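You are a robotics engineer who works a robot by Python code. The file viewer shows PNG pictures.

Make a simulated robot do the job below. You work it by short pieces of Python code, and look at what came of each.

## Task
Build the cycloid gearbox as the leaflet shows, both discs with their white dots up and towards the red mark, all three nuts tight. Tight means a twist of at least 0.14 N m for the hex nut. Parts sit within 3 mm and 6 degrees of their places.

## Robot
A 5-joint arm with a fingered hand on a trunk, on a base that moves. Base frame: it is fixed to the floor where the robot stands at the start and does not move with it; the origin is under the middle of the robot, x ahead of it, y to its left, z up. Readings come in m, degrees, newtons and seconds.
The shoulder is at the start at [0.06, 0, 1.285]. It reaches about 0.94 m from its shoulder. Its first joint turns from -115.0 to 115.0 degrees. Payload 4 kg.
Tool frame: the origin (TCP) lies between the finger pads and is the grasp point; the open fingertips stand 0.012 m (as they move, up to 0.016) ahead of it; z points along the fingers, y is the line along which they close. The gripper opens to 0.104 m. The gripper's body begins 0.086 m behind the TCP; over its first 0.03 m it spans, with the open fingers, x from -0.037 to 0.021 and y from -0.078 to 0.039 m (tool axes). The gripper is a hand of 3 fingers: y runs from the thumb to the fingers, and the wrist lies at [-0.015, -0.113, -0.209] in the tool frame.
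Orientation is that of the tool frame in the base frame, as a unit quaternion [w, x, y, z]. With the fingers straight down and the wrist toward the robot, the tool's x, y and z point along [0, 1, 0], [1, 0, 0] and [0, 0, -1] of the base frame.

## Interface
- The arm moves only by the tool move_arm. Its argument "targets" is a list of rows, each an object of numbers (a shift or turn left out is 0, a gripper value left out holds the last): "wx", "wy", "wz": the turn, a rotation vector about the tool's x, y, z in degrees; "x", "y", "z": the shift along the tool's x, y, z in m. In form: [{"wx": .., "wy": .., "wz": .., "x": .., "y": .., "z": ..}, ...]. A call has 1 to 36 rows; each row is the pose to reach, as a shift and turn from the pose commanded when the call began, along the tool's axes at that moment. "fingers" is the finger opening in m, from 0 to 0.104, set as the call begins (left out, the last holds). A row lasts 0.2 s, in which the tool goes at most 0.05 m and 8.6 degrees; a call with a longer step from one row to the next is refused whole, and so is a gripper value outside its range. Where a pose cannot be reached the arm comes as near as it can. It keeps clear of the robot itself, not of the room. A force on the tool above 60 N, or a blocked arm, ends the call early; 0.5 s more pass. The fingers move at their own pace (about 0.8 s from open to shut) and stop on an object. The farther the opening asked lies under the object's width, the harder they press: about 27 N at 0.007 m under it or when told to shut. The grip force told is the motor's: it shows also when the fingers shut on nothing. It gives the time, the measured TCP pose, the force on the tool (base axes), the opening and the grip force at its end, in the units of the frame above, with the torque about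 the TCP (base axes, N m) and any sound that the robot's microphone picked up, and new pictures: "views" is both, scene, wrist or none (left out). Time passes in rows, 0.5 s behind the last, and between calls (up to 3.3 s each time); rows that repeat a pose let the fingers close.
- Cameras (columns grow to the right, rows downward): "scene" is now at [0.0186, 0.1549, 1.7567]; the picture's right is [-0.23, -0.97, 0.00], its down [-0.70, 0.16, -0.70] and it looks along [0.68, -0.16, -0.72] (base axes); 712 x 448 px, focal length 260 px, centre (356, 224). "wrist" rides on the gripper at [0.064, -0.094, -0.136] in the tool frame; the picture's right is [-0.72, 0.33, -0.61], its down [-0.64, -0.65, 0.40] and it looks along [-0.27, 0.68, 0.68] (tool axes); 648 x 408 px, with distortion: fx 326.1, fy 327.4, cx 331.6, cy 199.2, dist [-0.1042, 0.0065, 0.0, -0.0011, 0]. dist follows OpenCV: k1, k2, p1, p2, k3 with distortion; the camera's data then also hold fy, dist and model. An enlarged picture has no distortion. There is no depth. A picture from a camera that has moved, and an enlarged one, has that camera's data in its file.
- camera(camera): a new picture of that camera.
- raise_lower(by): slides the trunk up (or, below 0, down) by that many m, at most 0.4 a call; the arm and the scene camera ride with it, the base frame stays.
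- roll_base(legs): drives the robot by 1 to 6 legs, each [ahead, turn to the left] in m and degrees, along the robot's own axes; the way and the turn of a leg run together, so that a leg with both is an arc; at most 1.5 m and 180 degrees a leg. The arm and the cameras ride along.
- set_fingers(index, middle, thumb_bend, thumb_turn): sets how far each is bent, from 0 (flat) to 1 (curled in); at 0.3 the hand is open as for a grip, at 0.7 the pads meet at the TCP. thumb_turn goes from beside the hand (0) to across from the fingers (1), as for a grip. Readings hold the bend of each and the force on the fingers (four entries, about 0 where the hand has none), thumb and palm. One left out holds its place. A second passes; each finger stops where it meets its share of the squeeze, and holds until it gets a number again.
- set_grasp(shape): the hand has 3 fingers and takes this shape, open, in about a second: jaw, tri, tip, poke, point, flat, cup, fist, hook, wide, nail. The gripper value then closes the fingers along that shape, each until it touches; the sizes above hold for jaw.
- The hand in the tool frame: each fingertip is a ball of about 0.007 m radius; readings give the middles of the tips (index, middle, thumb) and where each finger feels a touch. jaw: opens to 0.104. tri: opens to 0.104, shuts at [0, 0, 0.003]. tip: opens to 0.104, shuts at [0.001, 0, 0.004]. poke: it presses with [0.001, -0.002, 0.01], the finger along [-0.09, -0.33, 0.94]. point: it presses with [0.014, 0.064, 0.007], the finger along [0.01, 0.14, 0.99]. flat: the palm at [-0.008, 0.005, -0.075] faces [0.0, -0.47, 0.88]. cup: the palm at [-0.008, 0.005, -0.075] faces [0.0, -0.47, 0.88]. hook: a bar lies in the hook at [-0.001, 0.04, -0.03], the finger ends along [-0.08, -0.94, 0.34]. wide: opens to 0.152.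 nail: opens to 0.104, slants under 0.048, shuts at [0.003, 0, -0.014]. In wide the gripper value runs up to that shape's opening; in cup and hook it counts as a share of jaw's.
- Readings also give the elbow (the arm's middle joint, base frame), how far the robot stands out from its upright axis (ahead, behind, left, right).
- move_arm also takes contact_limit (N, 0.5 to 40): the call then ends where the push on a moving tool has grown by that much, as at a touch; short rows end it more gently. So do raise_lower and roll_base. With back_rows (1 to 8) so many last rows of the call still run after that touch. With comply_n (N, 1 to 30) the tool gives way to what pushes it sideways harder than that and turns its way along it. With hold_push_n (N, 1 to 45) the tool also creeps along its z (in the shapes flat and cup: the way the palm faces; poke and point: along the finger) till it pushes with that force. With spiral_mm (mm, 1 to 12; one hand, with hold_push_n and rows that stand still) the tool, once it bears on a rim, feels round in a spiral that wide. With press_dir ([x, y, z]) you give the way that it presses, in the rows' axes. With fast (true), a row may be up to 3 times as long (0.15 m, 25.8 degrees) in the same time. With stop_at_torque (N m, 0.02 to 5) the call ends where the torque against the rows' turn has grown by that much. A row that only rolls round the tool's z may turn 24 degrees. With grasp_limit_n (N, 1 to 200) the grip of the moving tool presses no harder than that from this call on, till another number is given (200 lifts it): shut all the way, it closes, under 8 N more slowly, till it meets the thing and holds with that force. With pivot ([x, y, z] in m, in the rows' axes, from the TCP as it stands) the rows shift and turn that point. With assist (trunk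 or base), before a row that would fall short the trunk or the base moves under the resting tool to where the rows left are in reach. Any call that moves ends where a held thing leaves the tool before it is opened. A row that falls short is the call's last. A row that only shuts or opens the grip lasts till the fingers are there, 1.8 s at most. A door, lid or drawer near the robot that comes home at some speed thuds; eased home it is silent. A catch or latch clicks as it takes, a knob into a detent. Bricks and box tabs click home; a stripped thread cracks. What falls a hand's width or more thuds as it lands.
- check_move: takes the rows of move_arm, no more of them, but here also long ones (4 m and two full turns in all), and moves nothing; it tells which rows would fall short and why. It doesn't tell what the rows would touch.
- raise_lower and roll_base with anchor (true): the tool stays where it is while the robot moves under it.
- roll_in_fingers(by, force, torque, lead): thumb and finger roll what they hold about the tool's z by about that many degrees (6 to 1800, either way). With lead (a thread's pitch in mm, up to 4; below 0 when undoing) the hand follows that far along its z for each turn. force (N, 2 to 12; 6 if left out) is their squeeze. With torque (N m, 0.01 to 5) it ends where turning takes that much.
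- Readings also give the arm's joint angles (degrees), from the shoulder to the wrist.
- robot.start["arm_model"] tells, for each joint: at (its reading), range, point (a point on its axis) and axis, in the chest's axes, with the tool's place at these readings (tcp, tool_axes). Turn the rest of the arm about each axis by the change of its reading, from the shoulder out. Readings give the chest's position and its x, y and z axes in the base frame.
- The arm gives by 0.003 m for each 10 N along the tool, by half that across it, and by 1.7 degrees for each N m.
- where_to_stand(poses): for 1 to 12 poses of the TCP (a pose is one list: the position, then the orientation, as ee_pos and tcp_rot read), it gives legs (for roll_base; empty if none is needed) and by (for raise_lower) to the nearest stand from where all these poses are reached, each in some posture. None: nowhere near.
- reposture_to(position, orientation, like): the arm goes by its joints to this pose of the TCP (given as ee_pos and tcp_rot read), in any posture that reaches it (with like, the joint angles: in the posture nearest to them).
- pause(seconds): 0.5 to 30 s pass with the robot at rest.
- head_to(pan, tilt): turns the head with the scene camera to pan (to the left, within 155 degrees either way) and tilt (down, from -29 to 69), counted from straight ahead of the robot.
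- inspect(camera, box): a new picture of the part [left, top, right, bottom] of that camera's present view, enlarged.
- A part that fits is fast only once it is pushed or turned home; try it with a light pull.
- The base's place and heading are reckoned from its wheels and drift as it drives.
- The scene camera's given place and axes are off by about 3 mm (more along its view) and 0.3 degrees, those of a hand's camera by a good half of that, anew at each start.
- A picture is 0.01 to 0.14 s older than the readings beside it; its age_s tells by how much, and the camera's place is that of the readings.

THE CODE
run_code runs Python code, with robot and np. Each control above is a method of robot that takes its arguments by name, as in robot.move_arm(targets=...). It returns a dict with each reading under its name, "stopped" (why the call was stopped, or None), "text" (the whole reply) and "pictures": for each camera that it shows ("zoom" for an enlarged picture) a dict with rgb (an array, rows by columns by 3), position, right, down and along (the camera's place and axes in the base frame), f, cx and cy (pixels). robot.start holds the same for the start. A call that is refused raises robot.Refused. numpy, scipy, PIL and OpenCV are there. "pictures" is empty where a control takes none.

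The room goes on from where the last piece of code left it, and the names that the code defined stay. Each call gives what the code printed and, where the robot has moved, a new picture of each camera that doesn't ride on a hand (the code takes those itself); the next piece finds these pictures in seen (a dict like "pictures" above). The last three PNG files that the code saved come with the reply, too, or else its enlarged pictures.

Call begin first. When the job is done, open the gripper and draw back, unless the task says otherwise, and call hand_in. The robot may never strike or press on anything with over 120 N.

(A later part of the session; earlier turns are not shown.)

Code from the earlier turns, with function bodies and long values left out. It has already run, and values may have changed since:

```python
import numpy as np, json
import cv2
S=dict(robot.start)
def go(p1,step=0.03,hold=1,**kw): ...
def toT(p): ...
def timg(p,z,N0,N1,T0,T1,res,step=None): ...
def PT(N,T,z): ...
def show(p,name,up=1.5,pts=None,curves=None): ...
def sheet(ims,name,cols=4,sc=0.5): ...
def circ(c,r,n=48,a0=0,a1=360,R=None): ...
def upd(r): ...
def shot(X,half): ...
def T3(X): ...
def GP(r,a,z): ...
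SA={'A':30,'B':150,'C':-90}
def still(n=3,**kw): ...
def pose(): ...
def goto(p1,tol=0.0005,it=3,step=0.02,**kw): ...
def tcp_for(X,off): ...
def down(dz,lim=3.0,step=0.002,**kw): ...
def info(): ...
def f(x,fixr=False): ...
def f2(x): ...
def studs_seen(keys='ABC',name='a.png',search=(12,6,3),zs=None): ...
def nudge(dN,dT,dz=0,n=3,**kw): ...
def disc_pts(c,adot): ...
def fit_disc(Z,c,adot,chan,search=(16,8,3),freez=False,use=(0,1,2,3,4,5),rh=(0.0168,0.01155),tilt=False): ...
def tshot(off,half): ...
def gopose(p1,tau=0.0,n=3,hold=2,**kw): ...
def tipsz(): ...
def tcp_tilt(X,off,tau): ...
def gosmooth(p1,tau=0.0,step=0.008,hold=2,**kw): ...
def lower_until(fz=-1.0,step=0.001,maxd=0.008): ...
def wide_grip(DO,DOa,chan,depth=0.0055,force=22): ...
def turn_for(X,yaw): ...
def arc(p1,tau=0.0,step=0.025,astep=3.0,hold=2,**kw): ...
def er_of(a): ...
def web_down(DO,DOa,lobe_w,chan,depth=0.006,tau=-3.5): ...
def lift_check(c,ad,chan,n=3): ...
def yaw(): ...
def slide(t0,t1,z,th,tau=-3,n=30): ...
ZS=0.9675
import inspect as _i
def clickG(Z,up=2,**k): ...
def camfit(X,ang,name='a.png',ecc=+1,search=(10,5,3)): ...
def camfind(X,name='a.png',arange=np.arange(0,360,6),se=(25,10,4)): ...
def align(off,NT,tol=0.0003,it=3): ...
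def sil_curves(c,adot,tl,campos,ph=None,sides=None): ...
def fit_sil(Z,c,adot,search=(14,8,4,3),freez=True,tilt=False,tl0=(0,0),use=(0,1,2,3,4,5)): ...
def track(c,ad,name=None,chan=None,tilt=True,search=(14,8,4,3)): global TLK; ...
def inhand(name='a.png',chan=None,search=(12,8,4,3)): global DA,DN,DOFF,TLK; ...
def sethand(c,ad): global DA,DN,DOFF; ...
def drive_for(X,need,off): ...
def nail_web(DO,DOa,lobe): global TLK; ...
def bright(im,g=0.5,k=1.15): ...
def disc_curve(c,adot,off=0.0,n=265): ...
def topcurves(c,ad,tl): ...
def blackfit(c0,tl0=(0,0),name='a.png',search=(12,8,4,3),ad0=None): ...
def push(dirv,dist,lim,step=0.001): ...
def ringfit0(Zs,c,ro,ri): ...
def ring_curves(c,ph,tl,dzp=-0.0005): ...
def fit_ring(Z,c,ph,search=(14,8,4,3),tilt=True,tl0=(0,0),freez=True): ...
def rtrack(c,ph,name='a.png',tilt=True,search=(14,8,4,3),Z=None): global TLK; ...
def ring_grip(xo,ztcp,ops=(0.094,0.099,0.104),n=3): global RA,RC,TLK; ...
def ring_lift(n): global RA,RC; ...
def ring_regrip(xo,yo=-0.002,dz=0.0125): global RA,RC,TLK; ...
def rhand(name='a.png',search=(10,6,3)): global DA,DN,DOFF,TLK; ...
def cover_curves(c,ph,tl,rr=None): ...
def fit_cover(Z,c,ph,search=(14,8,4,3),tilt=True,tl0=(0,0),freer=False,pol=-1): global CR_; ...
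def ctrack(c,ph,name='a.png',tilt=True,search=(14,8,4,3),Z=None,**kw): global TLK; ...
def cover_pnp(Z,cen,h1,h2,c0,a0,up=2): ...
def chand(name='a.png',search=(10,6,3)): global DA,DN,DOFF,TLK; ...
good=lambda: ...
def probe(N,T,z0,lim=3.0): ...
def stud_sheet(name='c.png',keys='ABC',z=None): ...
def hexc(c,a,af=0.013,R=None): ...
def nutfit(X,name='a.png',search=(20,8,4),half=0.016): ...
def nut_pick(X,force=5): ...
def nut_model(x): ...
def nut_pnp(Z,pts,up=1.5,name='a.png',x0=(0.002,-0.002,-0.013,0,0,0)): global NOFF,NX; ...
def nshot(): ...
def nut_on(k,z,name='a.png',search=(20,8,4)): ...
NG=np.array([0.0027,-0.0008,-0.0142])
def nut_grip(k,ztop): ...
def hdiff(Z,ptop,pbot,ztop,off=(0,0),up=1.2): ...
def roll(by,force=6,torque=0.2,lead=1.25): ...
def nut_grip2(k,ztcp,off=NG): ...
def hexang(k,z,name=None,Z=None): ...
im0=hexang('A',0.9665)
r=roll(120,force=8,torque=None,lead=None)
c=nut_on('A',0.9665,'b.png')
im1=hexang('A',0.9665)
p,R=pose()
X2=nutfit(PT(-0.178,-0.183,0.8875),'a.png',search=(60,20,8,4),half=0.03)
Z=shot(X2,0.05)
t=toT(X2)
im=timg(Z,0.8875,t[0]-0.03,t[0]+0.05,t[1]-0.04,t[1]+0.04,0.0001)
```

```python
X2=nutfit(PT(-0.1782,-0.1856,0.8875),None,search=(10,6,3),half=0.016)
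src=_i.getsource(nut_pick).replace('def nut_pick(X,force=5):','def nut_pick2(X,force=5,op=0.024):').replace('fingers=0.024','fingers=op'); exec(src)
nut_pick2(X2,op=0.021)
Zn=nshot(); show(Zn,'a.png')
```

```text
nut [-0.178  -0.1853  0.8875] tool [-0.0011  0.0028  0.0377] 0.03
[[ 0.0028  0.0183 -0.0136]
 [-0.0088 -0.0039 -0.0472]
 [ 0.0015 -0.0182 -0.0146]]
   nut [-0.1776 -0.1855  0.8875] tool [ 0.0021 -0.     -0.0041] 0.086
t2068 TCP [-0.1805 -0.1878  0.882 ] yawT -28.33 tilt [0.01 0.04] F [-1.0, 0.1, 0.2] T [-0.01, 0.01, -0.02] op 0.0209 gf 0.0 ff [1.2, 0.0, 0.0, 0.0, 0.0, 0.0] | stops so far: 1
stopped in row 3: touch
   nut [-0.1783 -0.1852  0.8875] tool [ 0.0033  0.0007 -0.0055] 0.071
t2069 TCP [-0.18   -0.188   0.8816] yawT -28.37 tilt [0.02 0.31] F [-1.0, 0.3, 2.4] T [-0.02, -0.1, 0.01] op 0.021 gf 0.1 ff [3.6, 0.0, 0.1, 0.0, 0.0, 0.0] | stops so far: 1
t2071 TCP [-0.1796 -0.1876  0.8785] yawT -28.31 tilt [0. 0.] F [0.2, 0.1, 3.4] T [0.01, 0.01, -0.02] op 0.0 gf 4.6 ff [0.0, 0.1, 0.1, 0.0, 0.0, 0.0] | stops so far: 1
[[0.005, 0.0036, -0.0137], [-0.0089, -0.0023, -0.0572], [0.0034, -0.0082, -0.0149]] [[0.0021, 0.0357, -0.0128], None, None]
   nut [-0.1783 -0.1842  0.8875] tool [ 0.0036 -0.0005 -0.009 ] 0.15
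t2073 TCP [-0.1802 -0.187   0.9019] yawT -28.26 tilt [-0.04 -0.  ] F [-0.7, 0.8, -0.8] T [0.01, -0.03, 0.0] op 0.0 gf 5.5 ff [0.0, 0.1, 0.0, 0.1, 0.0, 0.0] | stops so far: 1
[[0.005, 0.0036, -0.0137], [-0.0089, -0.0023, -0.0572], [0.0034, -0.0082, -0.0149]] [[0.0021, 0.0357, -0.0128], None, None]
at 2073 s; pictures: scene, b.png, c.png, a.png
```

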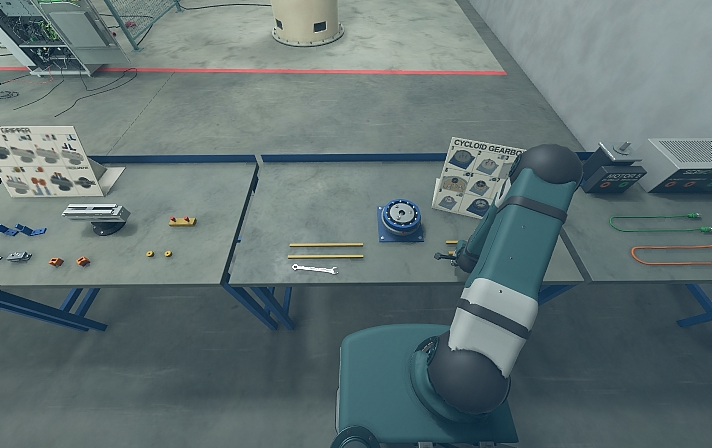

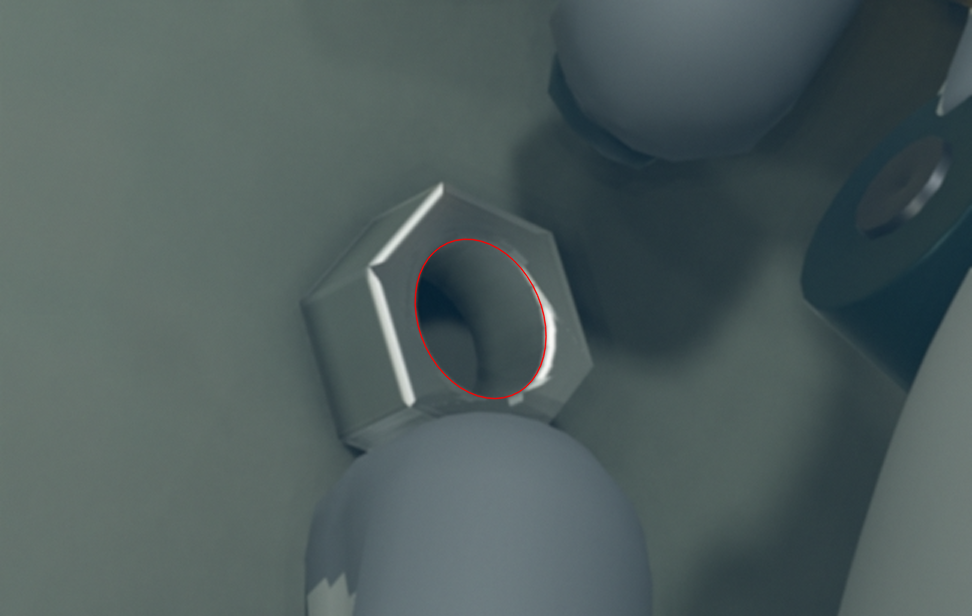

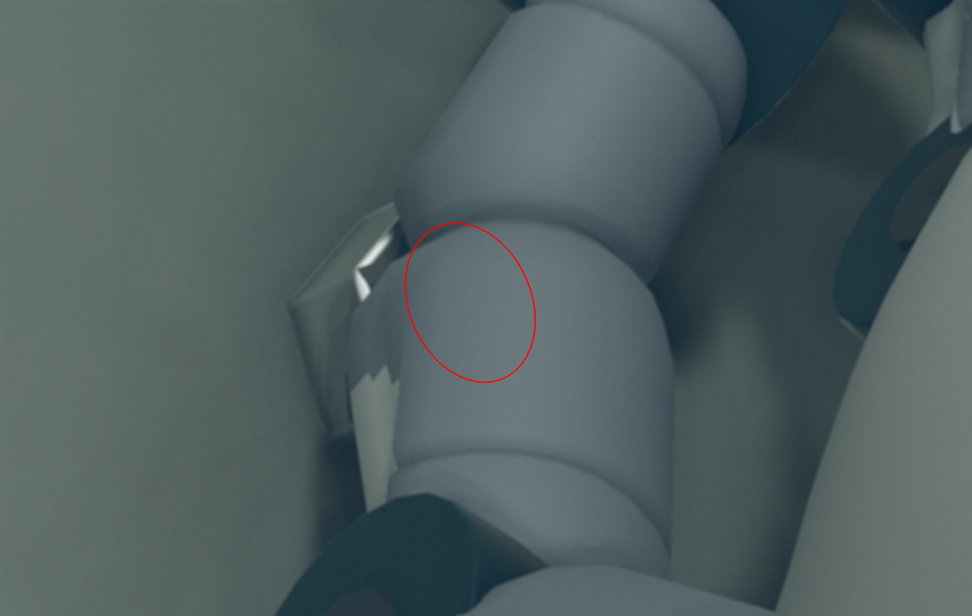

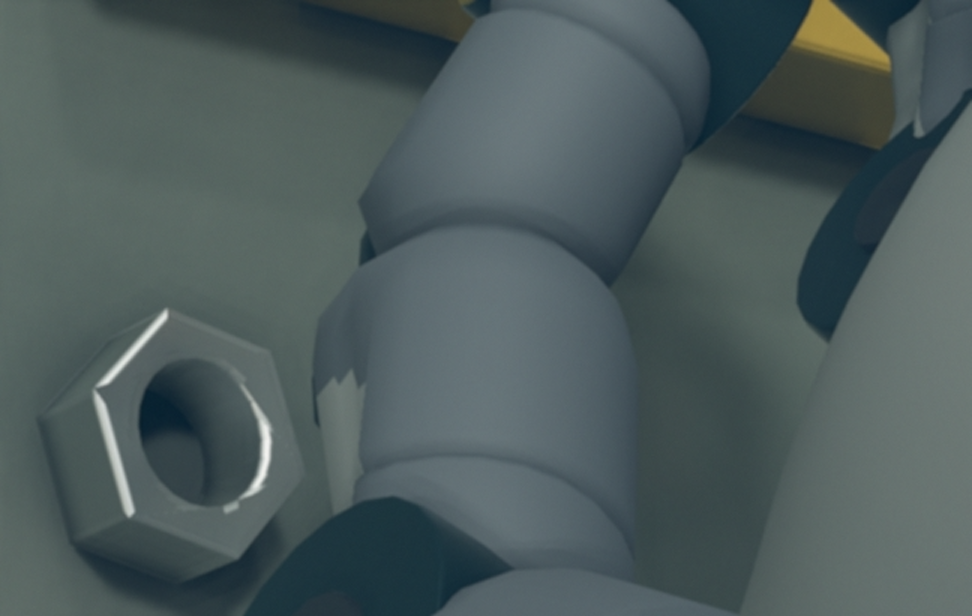

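```python
p,R=pose(); go(np.r_[p[:2],0.94]); upd(robot.set_grasp(shape='poke')); info(); print(S['fingertips'])
ft=np.array(S['fingertips'][0]); 
X2=nutfit(PT(-0.178,-0.1853,0.8875),'a.png',search=(10,6,3),half=0.016)
g=tcp_for(np.r_[X2[:2],0.905],ft); goto(g); align(ft,toT(X2)); info()
X2=nutfit(X2,'b.png',search=(10,6,3),half=0.025)
```

```text
t2075 TCP [-0.1797 -0.1868  0.9412] yawT -28.24 tilt [-0.    0.07] F [0.1, 0.2, 0.0] T [0.0, 0.04, -0.02] op 0.0 gf 0.1 ff [0.1, 0.1, 0.1, 0.1, 0.1, 0.0] | stops so far: 1
[[0.0013, 0.0029, 0.0037], [-0.0102, -0.0038, -0.0425], [0.0107, 0.0018, -0.0371]]
   nut [-0.1788 -0.1847  0.8875] tool [ 0.0023 -0.0003  0.0537] 0.038
aligned [-0.1789 -0.1837  0.904 ]
t2081 TCP [-0.182  -0.1835  0.9077] yawT -28.13 tilt [ 0.13 -0.27] F [0.0, 0.2, 0.9] T [0.0, 0.0, 0.01] op 0.0 gf 0.1 ff [0.0, 0.0, 0.0, 0.0, 0.0, 0.1] | stops so far: 1
   nut [-0.1797 -0.184   0.8875] tool [0.0007 0.0024 0.0202] 0.018
at 2081 s; pictures: scene, a.png, b.png
```

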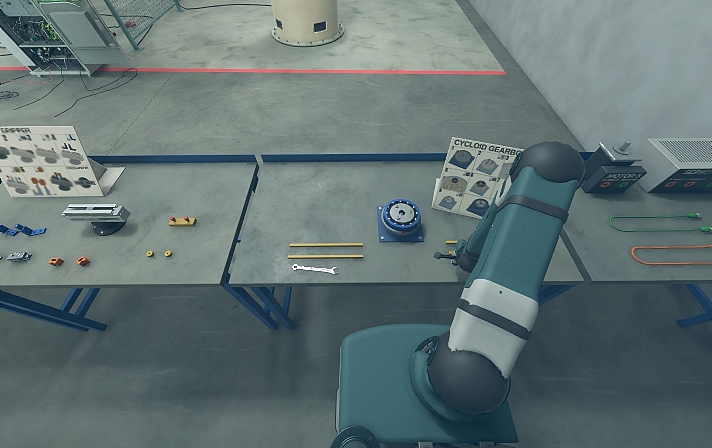

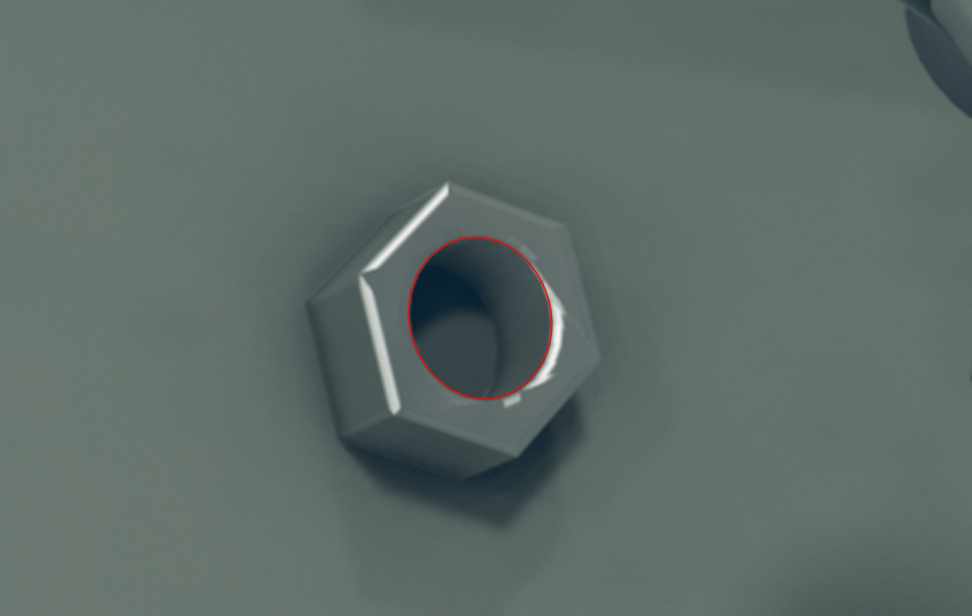

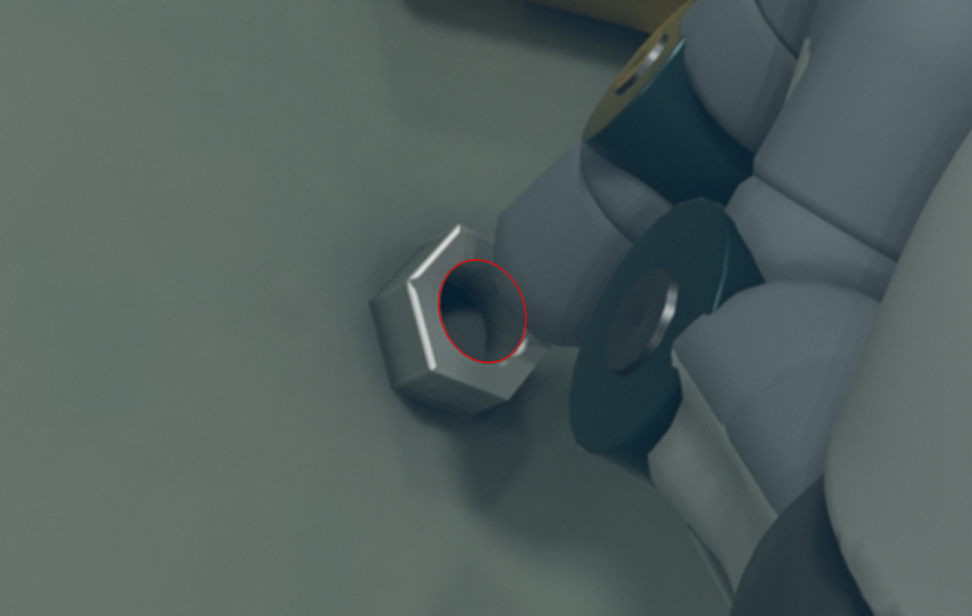

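```python
r=down(0.014,lim=1.5,step=0.001); info(); p,R=pose(); print(T3(p+R@ft),S.get('touch'))
if r['stopped']:
    g=tcp_for(PT(-0.178,-0.12,(p+R@ft)[2]),ft); r=go(g,step=0.004,hold=2,hold_push_n=1.5,press_dir=[0,0,1]); info()
    p,R=pose(); print(T3(p+R@ft)); show(shot(p+R@ft,0.025),'a.png')
```

```text
t2084 TCP [-0.181  -0.1837  0.8976] yawT -28.13 tilt [ 0.13 -0.27] F [0.5, 0.1, 1.4] T [0.01, -0.02, -0.04] op 0.0 gf 0.0 ff [0.6, 0.1, 0.0, 0.1, 0.0, 0.0] | stops so far: 1
stopped in row 13: touch
[-0.1778 -0.1839  0.8939] [[0.0057, 0.0041, 0.0109], None, None]
t2088 TCP [-0.1813 -0.1207  0.8913] yawT -20.33 tilt [ 0.07 -0.15] F [0.0, -0.9, 1.7] T [0.01, -0.02, 0.03] op 0.0 gf 0.2 ff [1.9, 0.0, 0.1, 0.1, 0.0, 0.0] | stops so far: 1
[-0.1781 -0.1204  0.8876]
at 2088 s; pictures: scene, a.png
```

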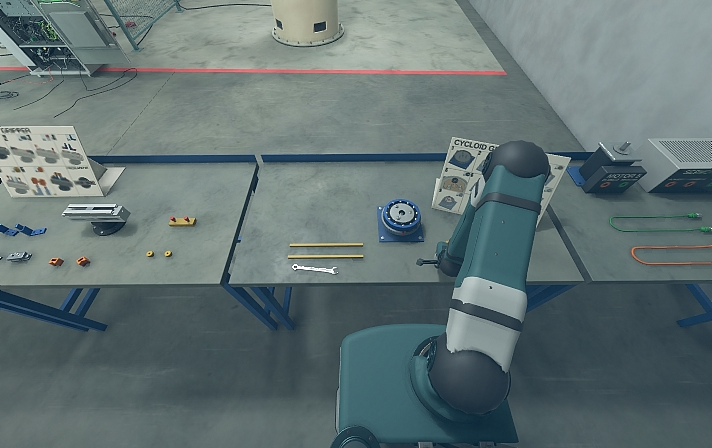

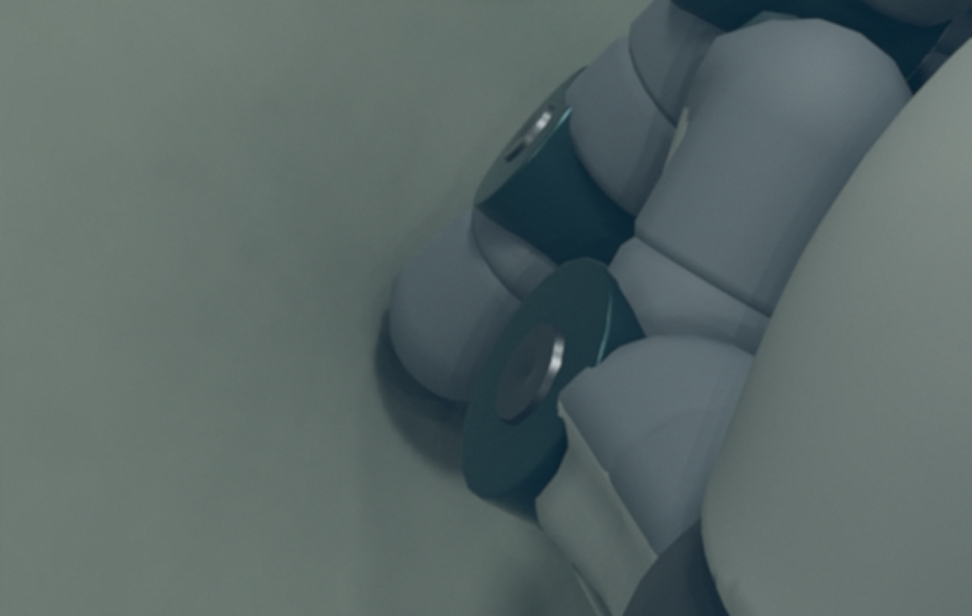

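```python
p,R=pose(); go(np.r_[p[:2],0.94],step=0.015); goto(PT(-0.19,-0.21,0.95)); info()
Z=shot(PT(-0.178,-0.16,0.8875),0.07); im=timg(Z,0.8875,-0.23,-0.13,-0.23,-0.09,0.00015); sheet([im],'b.png',cols=1,sc=1)
show(robot.camera(camera='wrist')['pictures']['wrist'],'a.png')
```

```text
t2093 TCP [-0.1881 -0.211   0.9496] yawT -31.22 tilt [-0.09 -0.06] F [0.6, -0.1, 1.1] T [-0.01, 0.01, 0.0] op 0.0 gf 0.1 ff [0.0, 0.0, 0.1, 0.1, 0.1, 0.0] | stops so far: 1
at 2093 s; pictures: scene, b.png, a.png
```

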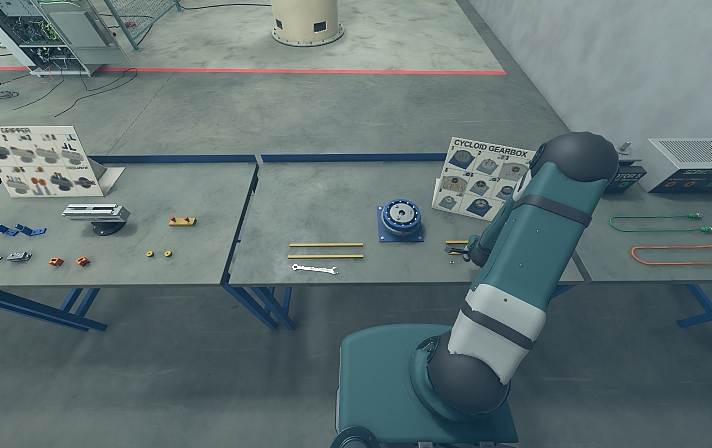

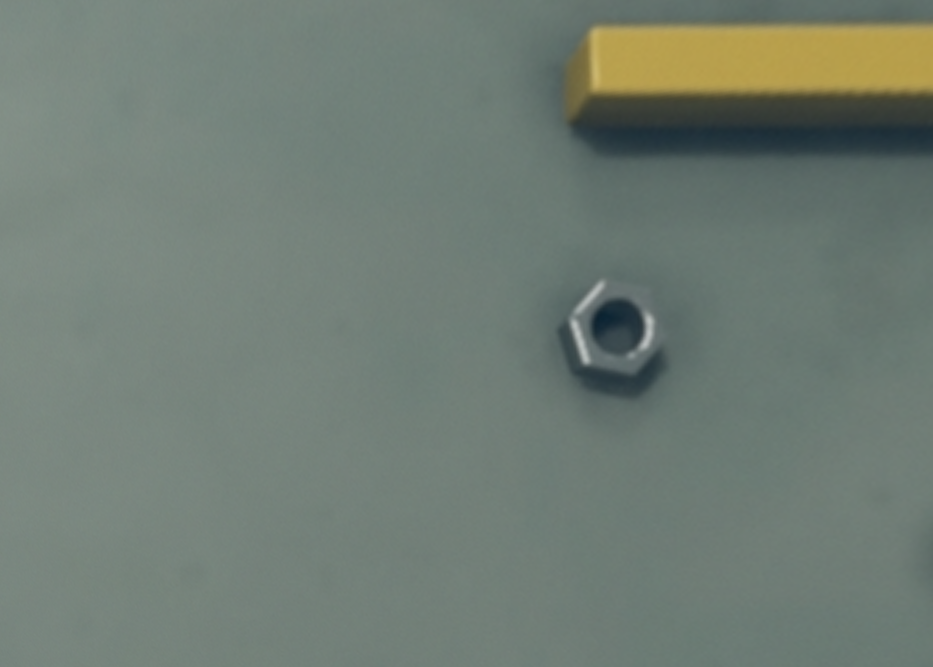

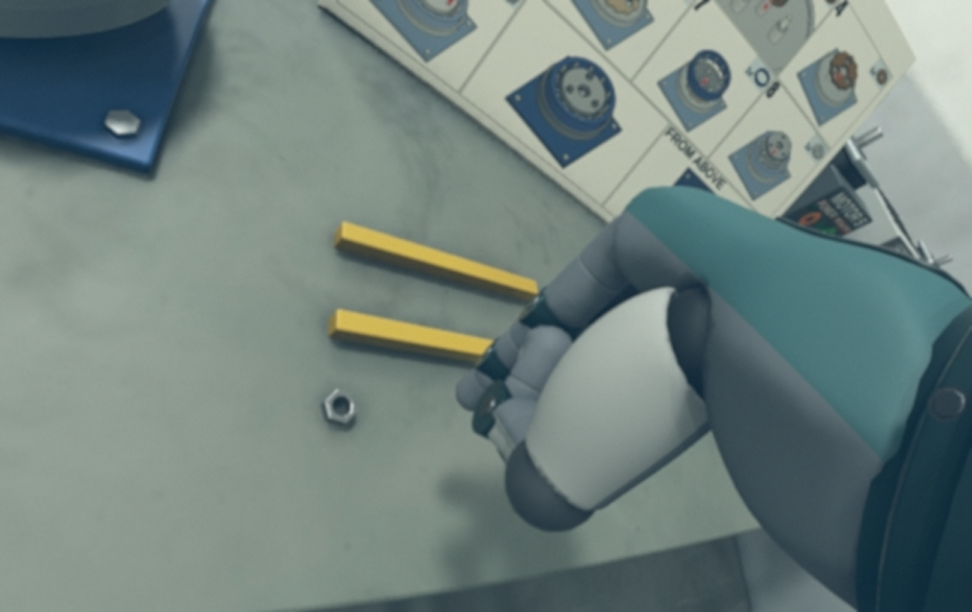

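```python
X2=nutfit(PT(-0.179,-0.1828,0.8875),None,search=(10,6,3),half=0.016); t=toT(X2)
d=np.array([np.cos(np.radians(108)),np.sin(np.radians(108))]); s0=t-d*0.018
goto(tcp_for(PT(s0[0],s0[1],0.905),ft)); align(ft,s0); r=down(0.02,lim=1.5,step=0.002); info(); p,R=pose(); zb=(p+R@ft)[2]; print(zb)
s1=s0+d*0.03; r=go(tcp_for(PT(s1[0],s1[1],zb+0.001),ft),step=0.003,hold=2,contact_limit=4); info()
p,R=pose(); print(T3(p+R@ft)); show(shot(p+R@ft,0.03),'a.png')
```

```text
nut [-0.1789 -0.1827  0.8875] tool [ 0.029  -0.0067  0.0621] 0.042
aligned [-0.1731 -0.2     0.9059]
t2099 TCP [-0.1768 -0.1987  0.8913] yawT -29.50 tilt [0.08 0.28] F [-0.2, -1.1, 1.8] T [0.02, 0.0, 0.02] op 0.0 gf 0.1 ff [0.9, 0.0, 0.0, 0.1, 0.1, 0.1] | stops so far: 1
stopped in row 10: touch
0.8875867460588387
t2102 TCP [-0.1847 -0.1713  0.8913] yawT -26.74 tilt [ 0.07 -0.11] F [-0.3, -0.4, 0.3] T [-0.03, 0.0, 0.0] op 0.0 gf 0.0 ff [0.4, 0.0, 0.0, 0.0, 0.1, 0.1] | stops so far: 1
[-0.1815 -0.1715  0.8876]
at 2102 s; pictures: scene, a.png
```

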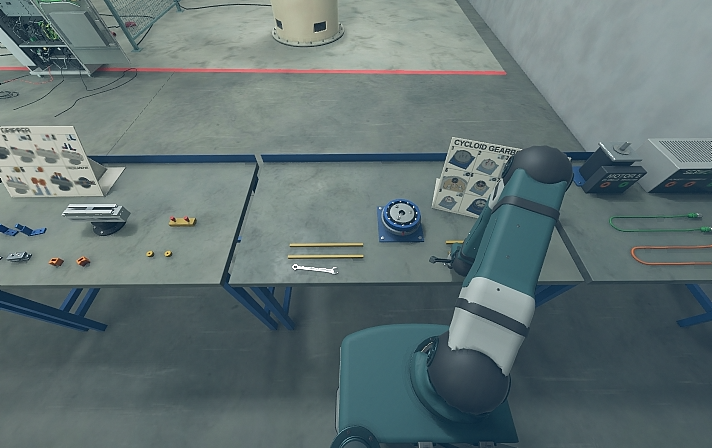

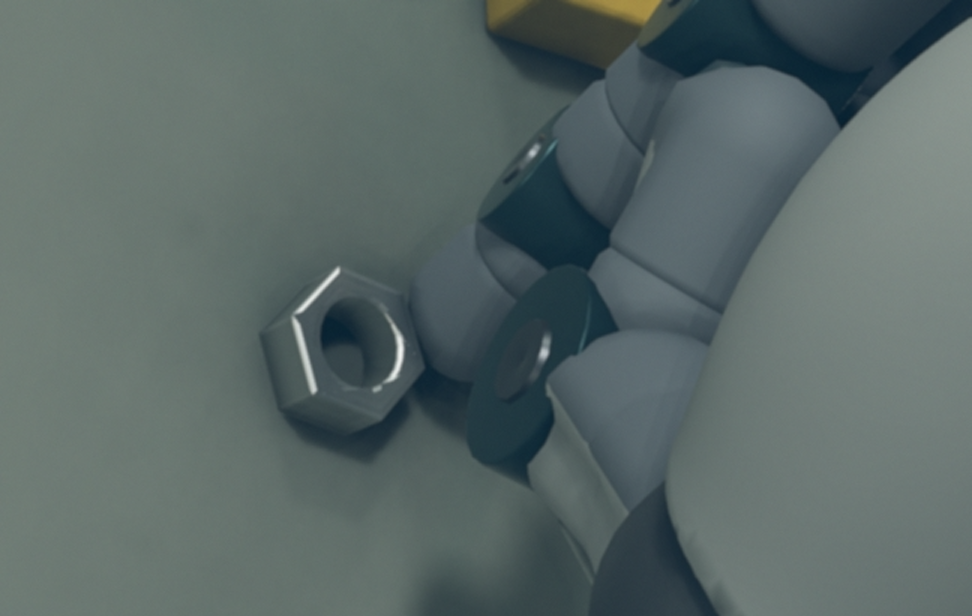

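```python
s1=s0+d*0.065; r=go(tcp_for(PT(s1[0],s1[1],zb+0.001),ft),step=0.003,hold=2,contact_limit=4); info()
p,R=pose(); b=toT(p+R@ft); print(b); go(p+[0,0,0.04],step=0.01,hold=2)
Xn=PT(b[0]+d[0]*0.0135,b[1]+d[1]*0.0135,0.8875)
Z=shot(Xn,0.04); t=toT(Xn); im=timg(Z,0.8875,t[0]-0.02,t[0]+0.02,t[1]-0.02,t[1]+0.02,0.00005); sheet([im],'b.png',cols=1,sc=1); print(t)
```

```text
t2105 TCP [-0.1974 -0.138   0.894 ] yawT -23.20 tilt [-0.04 -0.13] F [0.9, -0.7, 0.5] T [0.02, -0.01, -0.05] op 0.0 gf 0.1 ff [0.0, 0.0, 0.1, 0.1, 0.0, 0.0] | stops so far: 1
[-0.19423656 -0.13794301]
[-0.19840829 -0.12510375]
at 2106 s; pictures: scene, b.png
```

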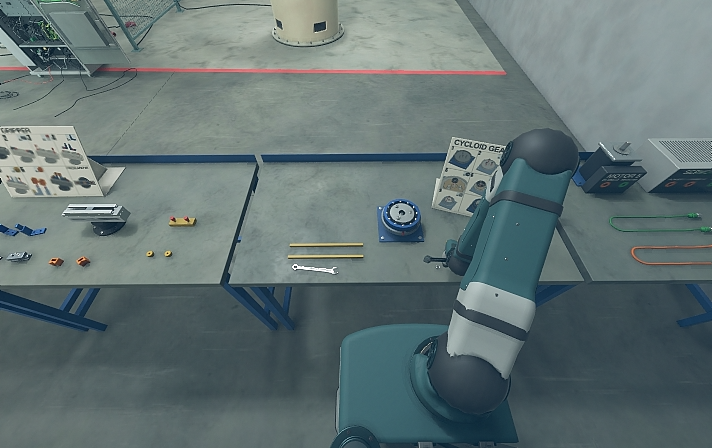

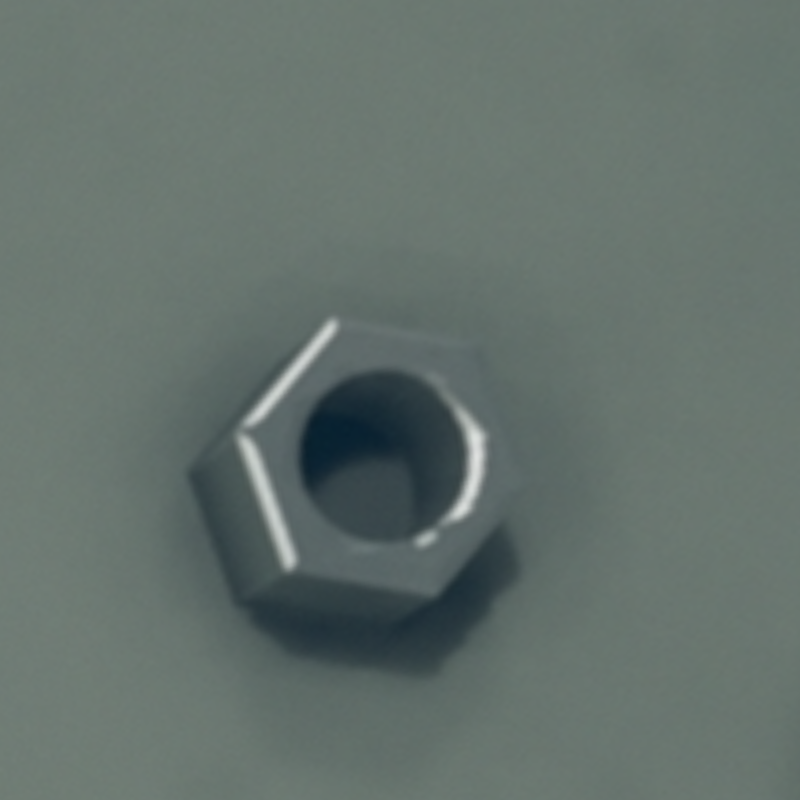

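```python
X2=nutfit(PT(-0.2012,-0.1244,0.8875),None,search=(10,6,3),half=0.016)
upd(robot.set_grasp(shape='nail')); nut_pick(X2)
Zn=nshot(); show(Zn,'a.png')
```

```text
nut [-0.2012 -0.1242  0.8875] tool [ 0.0108 -0.0074  0.0455] 0.028
[[ 0.002   0.0187 -0.0144]
 [-0.0097 -0.0036 -0.0472]
 [ 0.0024 -0.0209 -0.0151]]
   nut [-0.2014 -0.1238  0.8875] tool [ 0.0028 -0.002  -0.0049] 0.057
t2118 TCP [-0.201  -0.126   0.8733] yawT -22.01 tilt [0.05 0.18] F [0.0, -1.0, 1.6] T [0.0, -0.02, -0.02] op 0.0244 gf 0.0 ff [2.1, 0.0, 0.0, 0.0, 0.0, 0.1] | stops so far: 1
stopped in row 13: touch
   nut [-0.2008 -0.124   0.8875] tool [ 0.0019 -0.0005 -0.0142] 0.064
t2120 TCP [-0.2011 -0.1272  0.8733] yawT -22.00 tilt [-0.03  0.11] F [-0.1, -0.4, 1.4] T [0.03, -0.05, 0.01] op 0.025 gf 0.0 ff [1.5, 0.0, 0.0, 0.0, 0.0, 0.1] | stops so far: 1
t2123 TCP [-0.2008 -0.127   0.8728] yawT -22.00 tilt [-0.01  0.09] F [1.5, 1.4, 3.3] T [0.02, -0.02, -0.02] op 0.0094 gf 4.8 ff [7.1, 0.1, 0.0, 0.0, 4.7, 0.0] | stops so far: 1
[[0.0035, 0.0117, -0.0136], [-0.0083, -0.0034, -0.057], [0.0024, -0.0142, -0.0151]] [[0.003, 0.0078, -0.0092], None, [0.0038, -0.0075, -0.0139]]
   nut [-0.2016 -0.1226  0.8875] tool [ 0.0038 -0.0024 -0.0147] 0.05
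t2124 TCP [-0.2021 -0.1276  0.8955] yawT -22.07 tilt [-0.04 -0.01] F [0.1, -0.2, 0.3] T [0.03, -0.02, 0.01] op 0.0085 gf 5.4 ff [3.8, 0.0, 0.0, 0.1, 3.7, 0.0] | stops so far: 1
[[0.0025, 0.0099, -0.014], [-0.0083, -0.0034, -0.057], [0.0024, -0.0142, -0.0151]] [[0.0015, 0.0051, -0.0111], None, [0.0019, -0.0083, -0.0124]]
at 2124 s; pictures: scene, b.png, c.png, a.png
```

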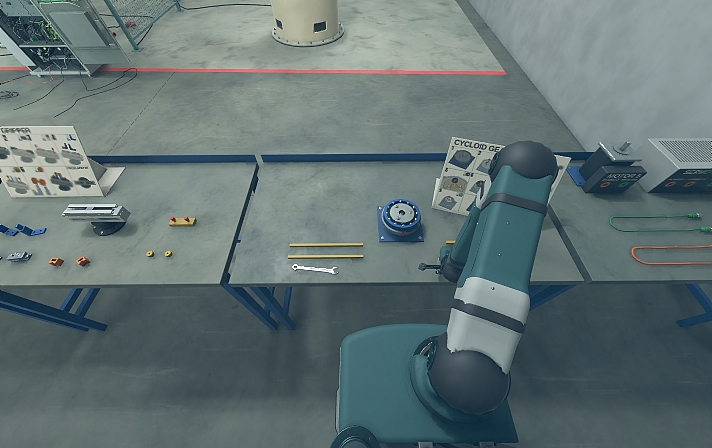

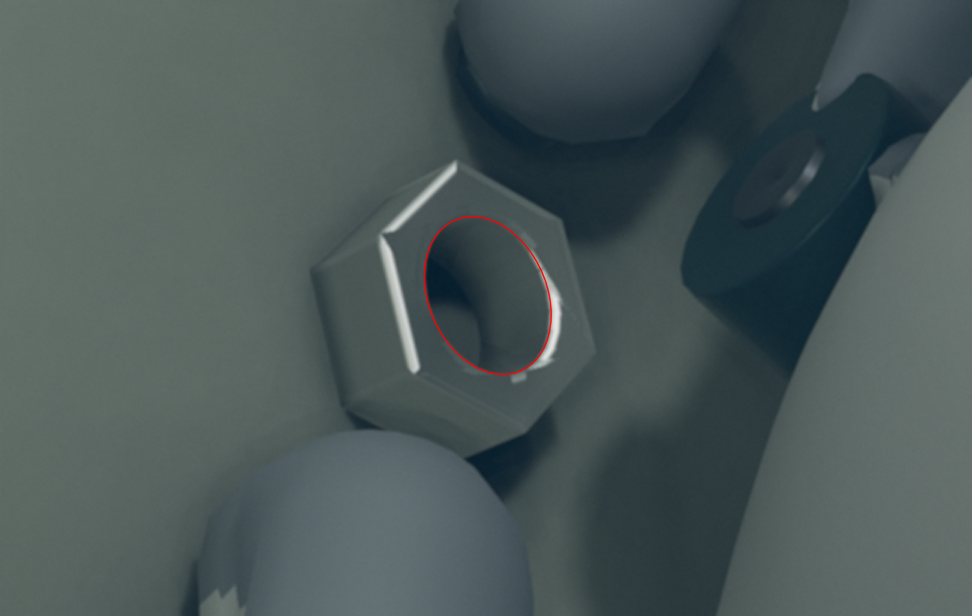

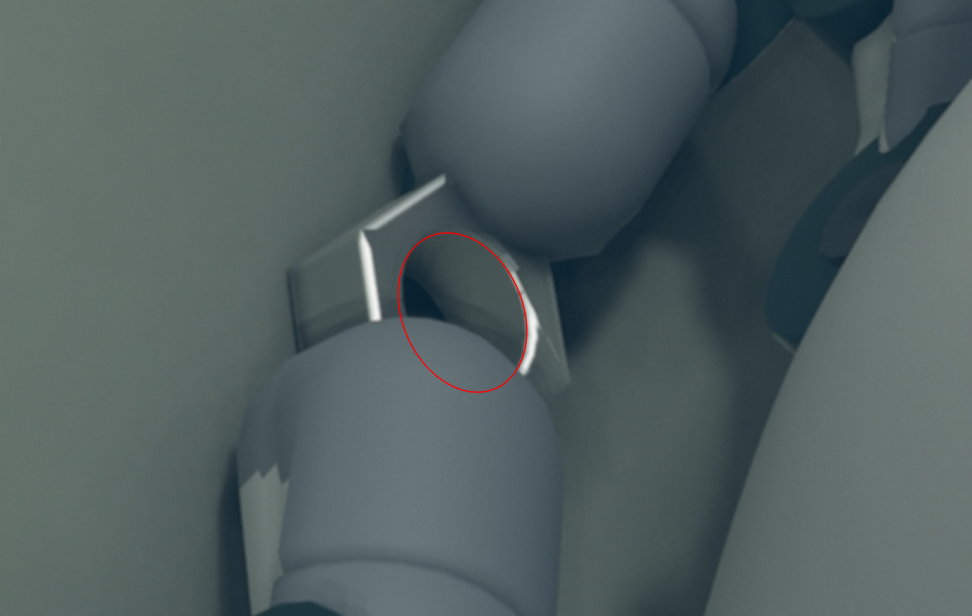

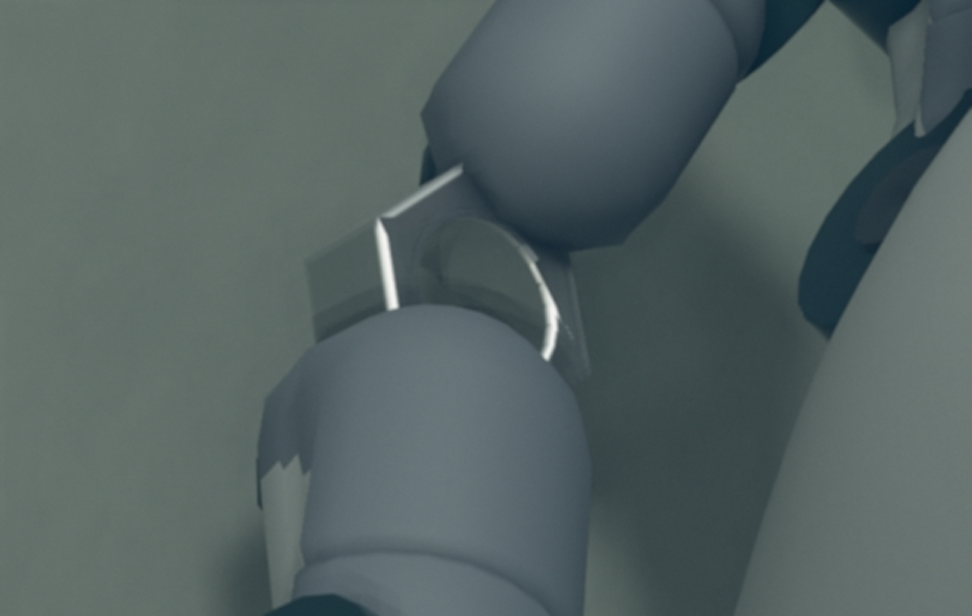

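```python
nut_pnp(Zn,{0:(379,218),1:(463,163),3:(591,374),6:(305,260)},name='b.png')
NOFF=np.array([NX[0],NX[1],-0.0075]); t0=S['clock']
p,R=pose(); go(np.r_[p[:2],0.975],step=0.025,hold=0)
g=tcp_for(GP(0.034,SA['C'],0.9765),NOFF); arc(g,step=0.03); info(); print(S['fingertips'],S.get('touch'))
align(NOFF,toT(GP(0.034,SA['C'],0)),tol=0.0004,it=2); info()
Zn=nshot(); p,R=pose()
show(Zn,'a.png',curves=[circ(GP(0.034,SA['C'],ZS),0.003),circ(p+R@NX[:3],0.0043)])
print(S['clock']-t0)
```

```text
nut top [ 0.0037 -0.0019 -0.014 ] rot [ 3.  -1.  -3.2] bottom [ 0.0036 -0.0022 -0.0075] res 1.4
t2128 TCP [ 0.0022 -0.0377  0.9706] yawT -6.41 tilt [ 0.15 -0.1 ] F [-0.1, -0.1, 0.7] T [0.01, 0.01, -0.01] op 0.0092 gf 5.1 ff [4.4, 0.0, 0.0, 0.0, 4.4, 0.0] | stops so far: 1
[[0.0032, 0.0098, -0.0143], [-0.0083, -0.0034, -0.057], [0.0024, -0.0142, -0.0151]] [[0.0009, 0.0048, -0.0101], None, [0.0034, -0.008, -0.0122]]
aligned [-2.000e-04 -3.440e-02  9.777e-01]
t2130 TCP [ 0.0012 -0.0383  0.9702] yawT -6.45 tilt [ 0.11 -0.1 ] F [0.3, 0.6, -0.1] T [0.02, 0.0, 0.01] op 0.0092 gf 5.0 ff [4.4, 0.0, 0.1, 0.0, 4.4, 0.1] | stops so far: 1
5.599999999999909
at 2130 s; pictures: scene, b.png, a.png
```

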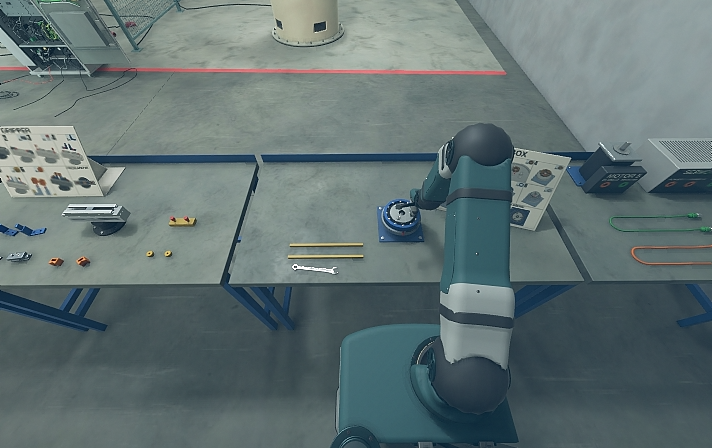

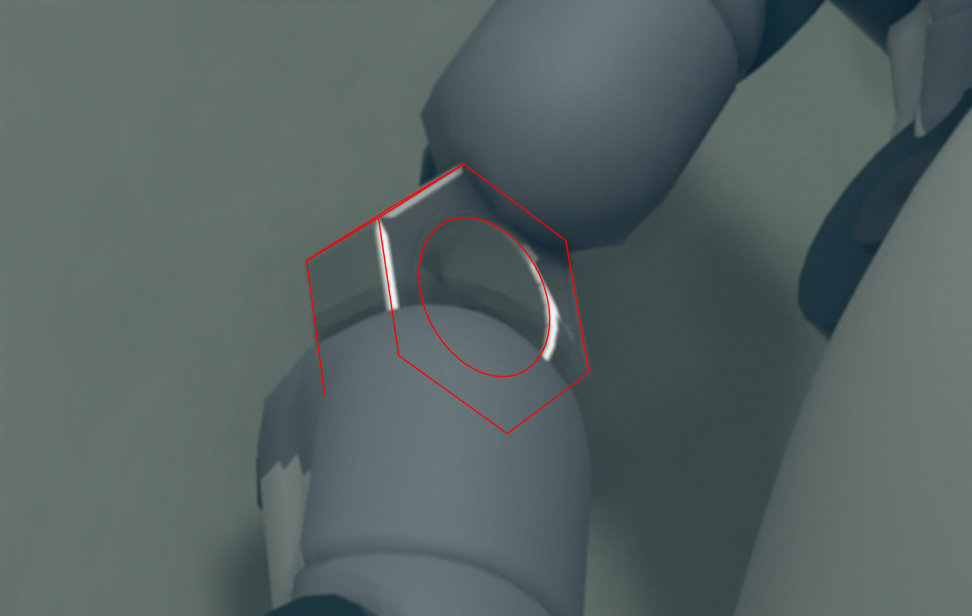

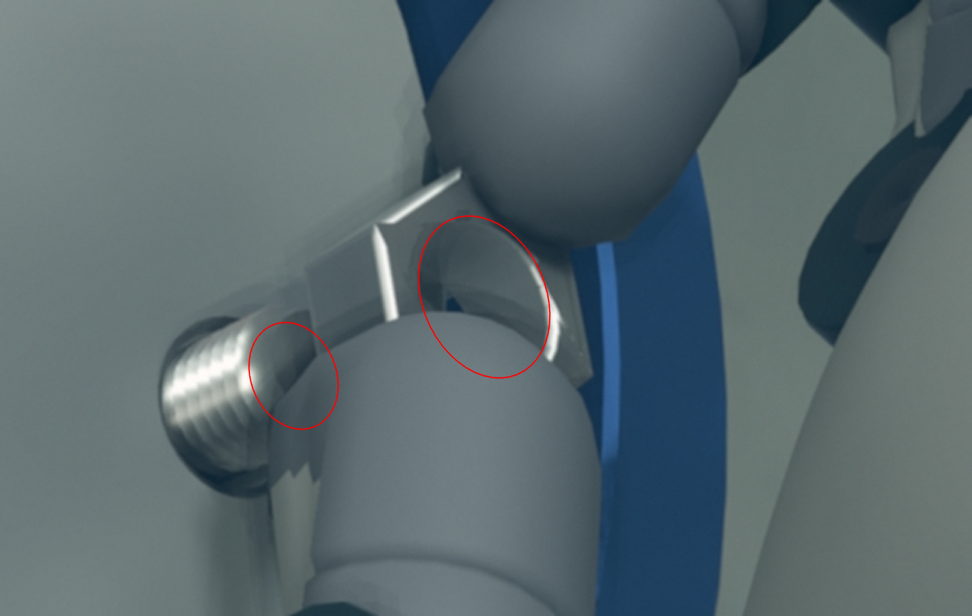

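```python
r=down(0.014,lim=1.5,step=0.001); info(); print(S['fingertips'],S.get('touch'))
Zn=nshot(); p,R=pose(); print('nut bottom',T3(p+R@NOFF))
show(Zn,'a.png',curves=[circ(GP(0.034,SA['C'],ZS),0.003),circ(p+R@NX[:3],0.0043)])
```

```text
t2133 TCP [ 0.0022 -0.0387  0.9591] yawT -6.45 tilt [ 0.11 -0.11] F [2.4, 0.5, 1.1] T [-0.01, 0.05, 0.01] op 0.0094 gf 4.9 ff [5.1, 0.1, 0.0, 0.0, 3.7, 0.0] | stops so far: 1
stopped in row 13: touch
[[0.0032, 0.0098, -0.0143], [-0.0083, -0.0034, -0.057], [0.0031, -0.013, -0.0149]] [[0.0014, 0.0047, -0.0104], None, [0.0012, -0.0081, -0.0097]]
nut bottom [ 8.000e-04 -3.480e-02  9.666e-01]
at 2133 s; pictures: scene, a.png
```

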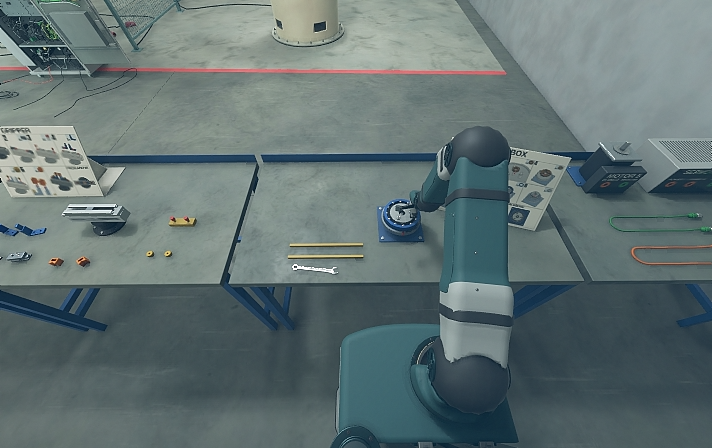

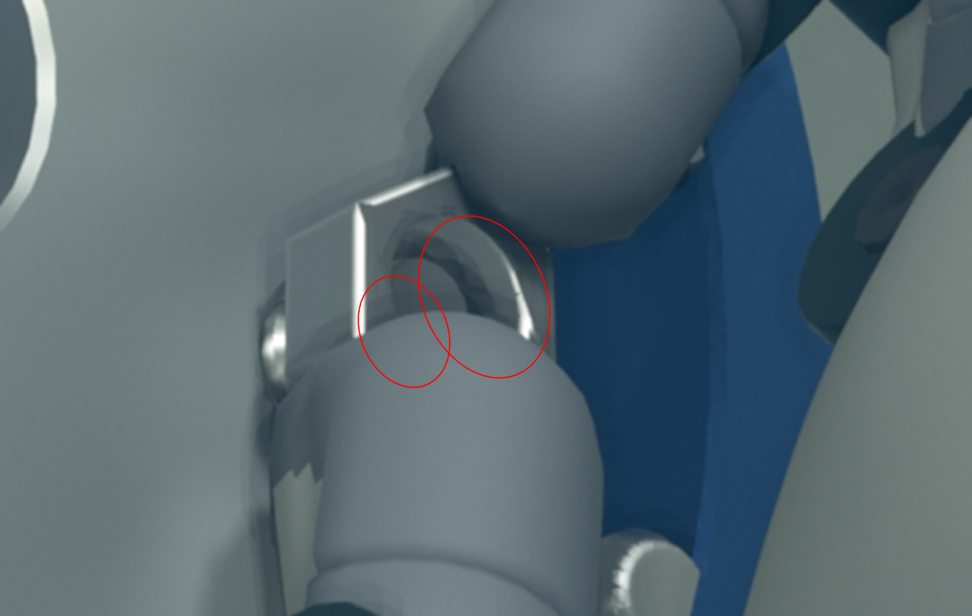

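```python
still(4,fingers=0.024); c=nut_on('C',0.9715,None)
nut_grip2('C',0.9565); c=nut_on('C',c[2],None)
r=roll(360,torque=None); c=nut_on('C',c[2]-0.0015,'a.png')
if not r['stopped']:
    nut_grip2('C',0.9548); r=roll(360,torque=None); c=nut_on('C',c[2]-0.0015,'b.png')
```

```text
nut C [ 3.000e-04 -3.360e-02  9.717e-01] off axis mm 0.47 0.096
aligned [-1.000e-04 -3.420e-02  9.755e-01]
aligned [ 2.000e-04 -3.450e-02  9.702e-01]
t2144 TCP [ 6.00e-04 -3.73e-02  9.56e-01] yawT -6.07 tilt [-0.09 -0.13] F [0.5, 0.0, -0.2] T [0.0, -0.01, 0.0] op 0.0242 gf 0.0 ff [0.0, 0.0, 0.1, 0.0, 0.0, 0.0] | stops so far: 1
   nut C [ 2.000e-04 -3.370e-02  9.724e-01] off axis mm 0.35 0.1
t2167 TCP [ 8.000e-04 -3.670e-02  9.557e-01] yawT -6.05 tilt [-0.02 -0.04] F [0.9, 0.1, -0.2] T [-0.03, 0.01, 0.03] op 0.0172 gf 0.0 ff [0.1, 0.0, 0.0, 0.0, 0.0, 0.1] | stops so far: 1
fingers rolled: 362.0
strokes: 10
  dt 23.1 {'stopped': None, 'fingers rolled': 362.0, 'strokes': 10}
   nut C [ 3.000e-04 -3.360e-02  9.714e-01] off axis mm 0.47 0.14
aligned [ 7.000e-04 -3.500e-02  9.729e-01]
aligned [-2.000e-04 -3.390e-02  9.691e-01]
t2176 TCP [ 3.000e-04 -3.670e-02  9.549e-01] yawT -6.05 tilt [-0.02 -0.03] F [-0.1, 0.2, 0.0] T [0.01, 0.03, 0.03] op 0.0233 gf 0.1 ff [0.0, 0.0, 0.1, 0.0, 0.1, 0.0] | stops so far: 1
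t2201 TCP [ 3.000e-04 -3.640e-02  9.533e-01] yawT -6.05 tilt [-0.02 -0.11] F [0.2, -0.3, -0.5] T [-0.01, 0.02, -0.03] op 0.0177 gf 0.0 ff [0.1, 0.0, 0.0, 0.0, 0.0, 0.0] | stops so far: 1
fingers rolled: 358.0
strokes: 11
  dt 25.1 {'stopped': None, 'fingers rolled': 358.0, 'strokes': 11}
   nut C [ 1.00e-04 -3.39e-02  9.69e-01] off axis mm 0.16 0.073
at 2201 s; pictures: scene, a.png, b.png
```

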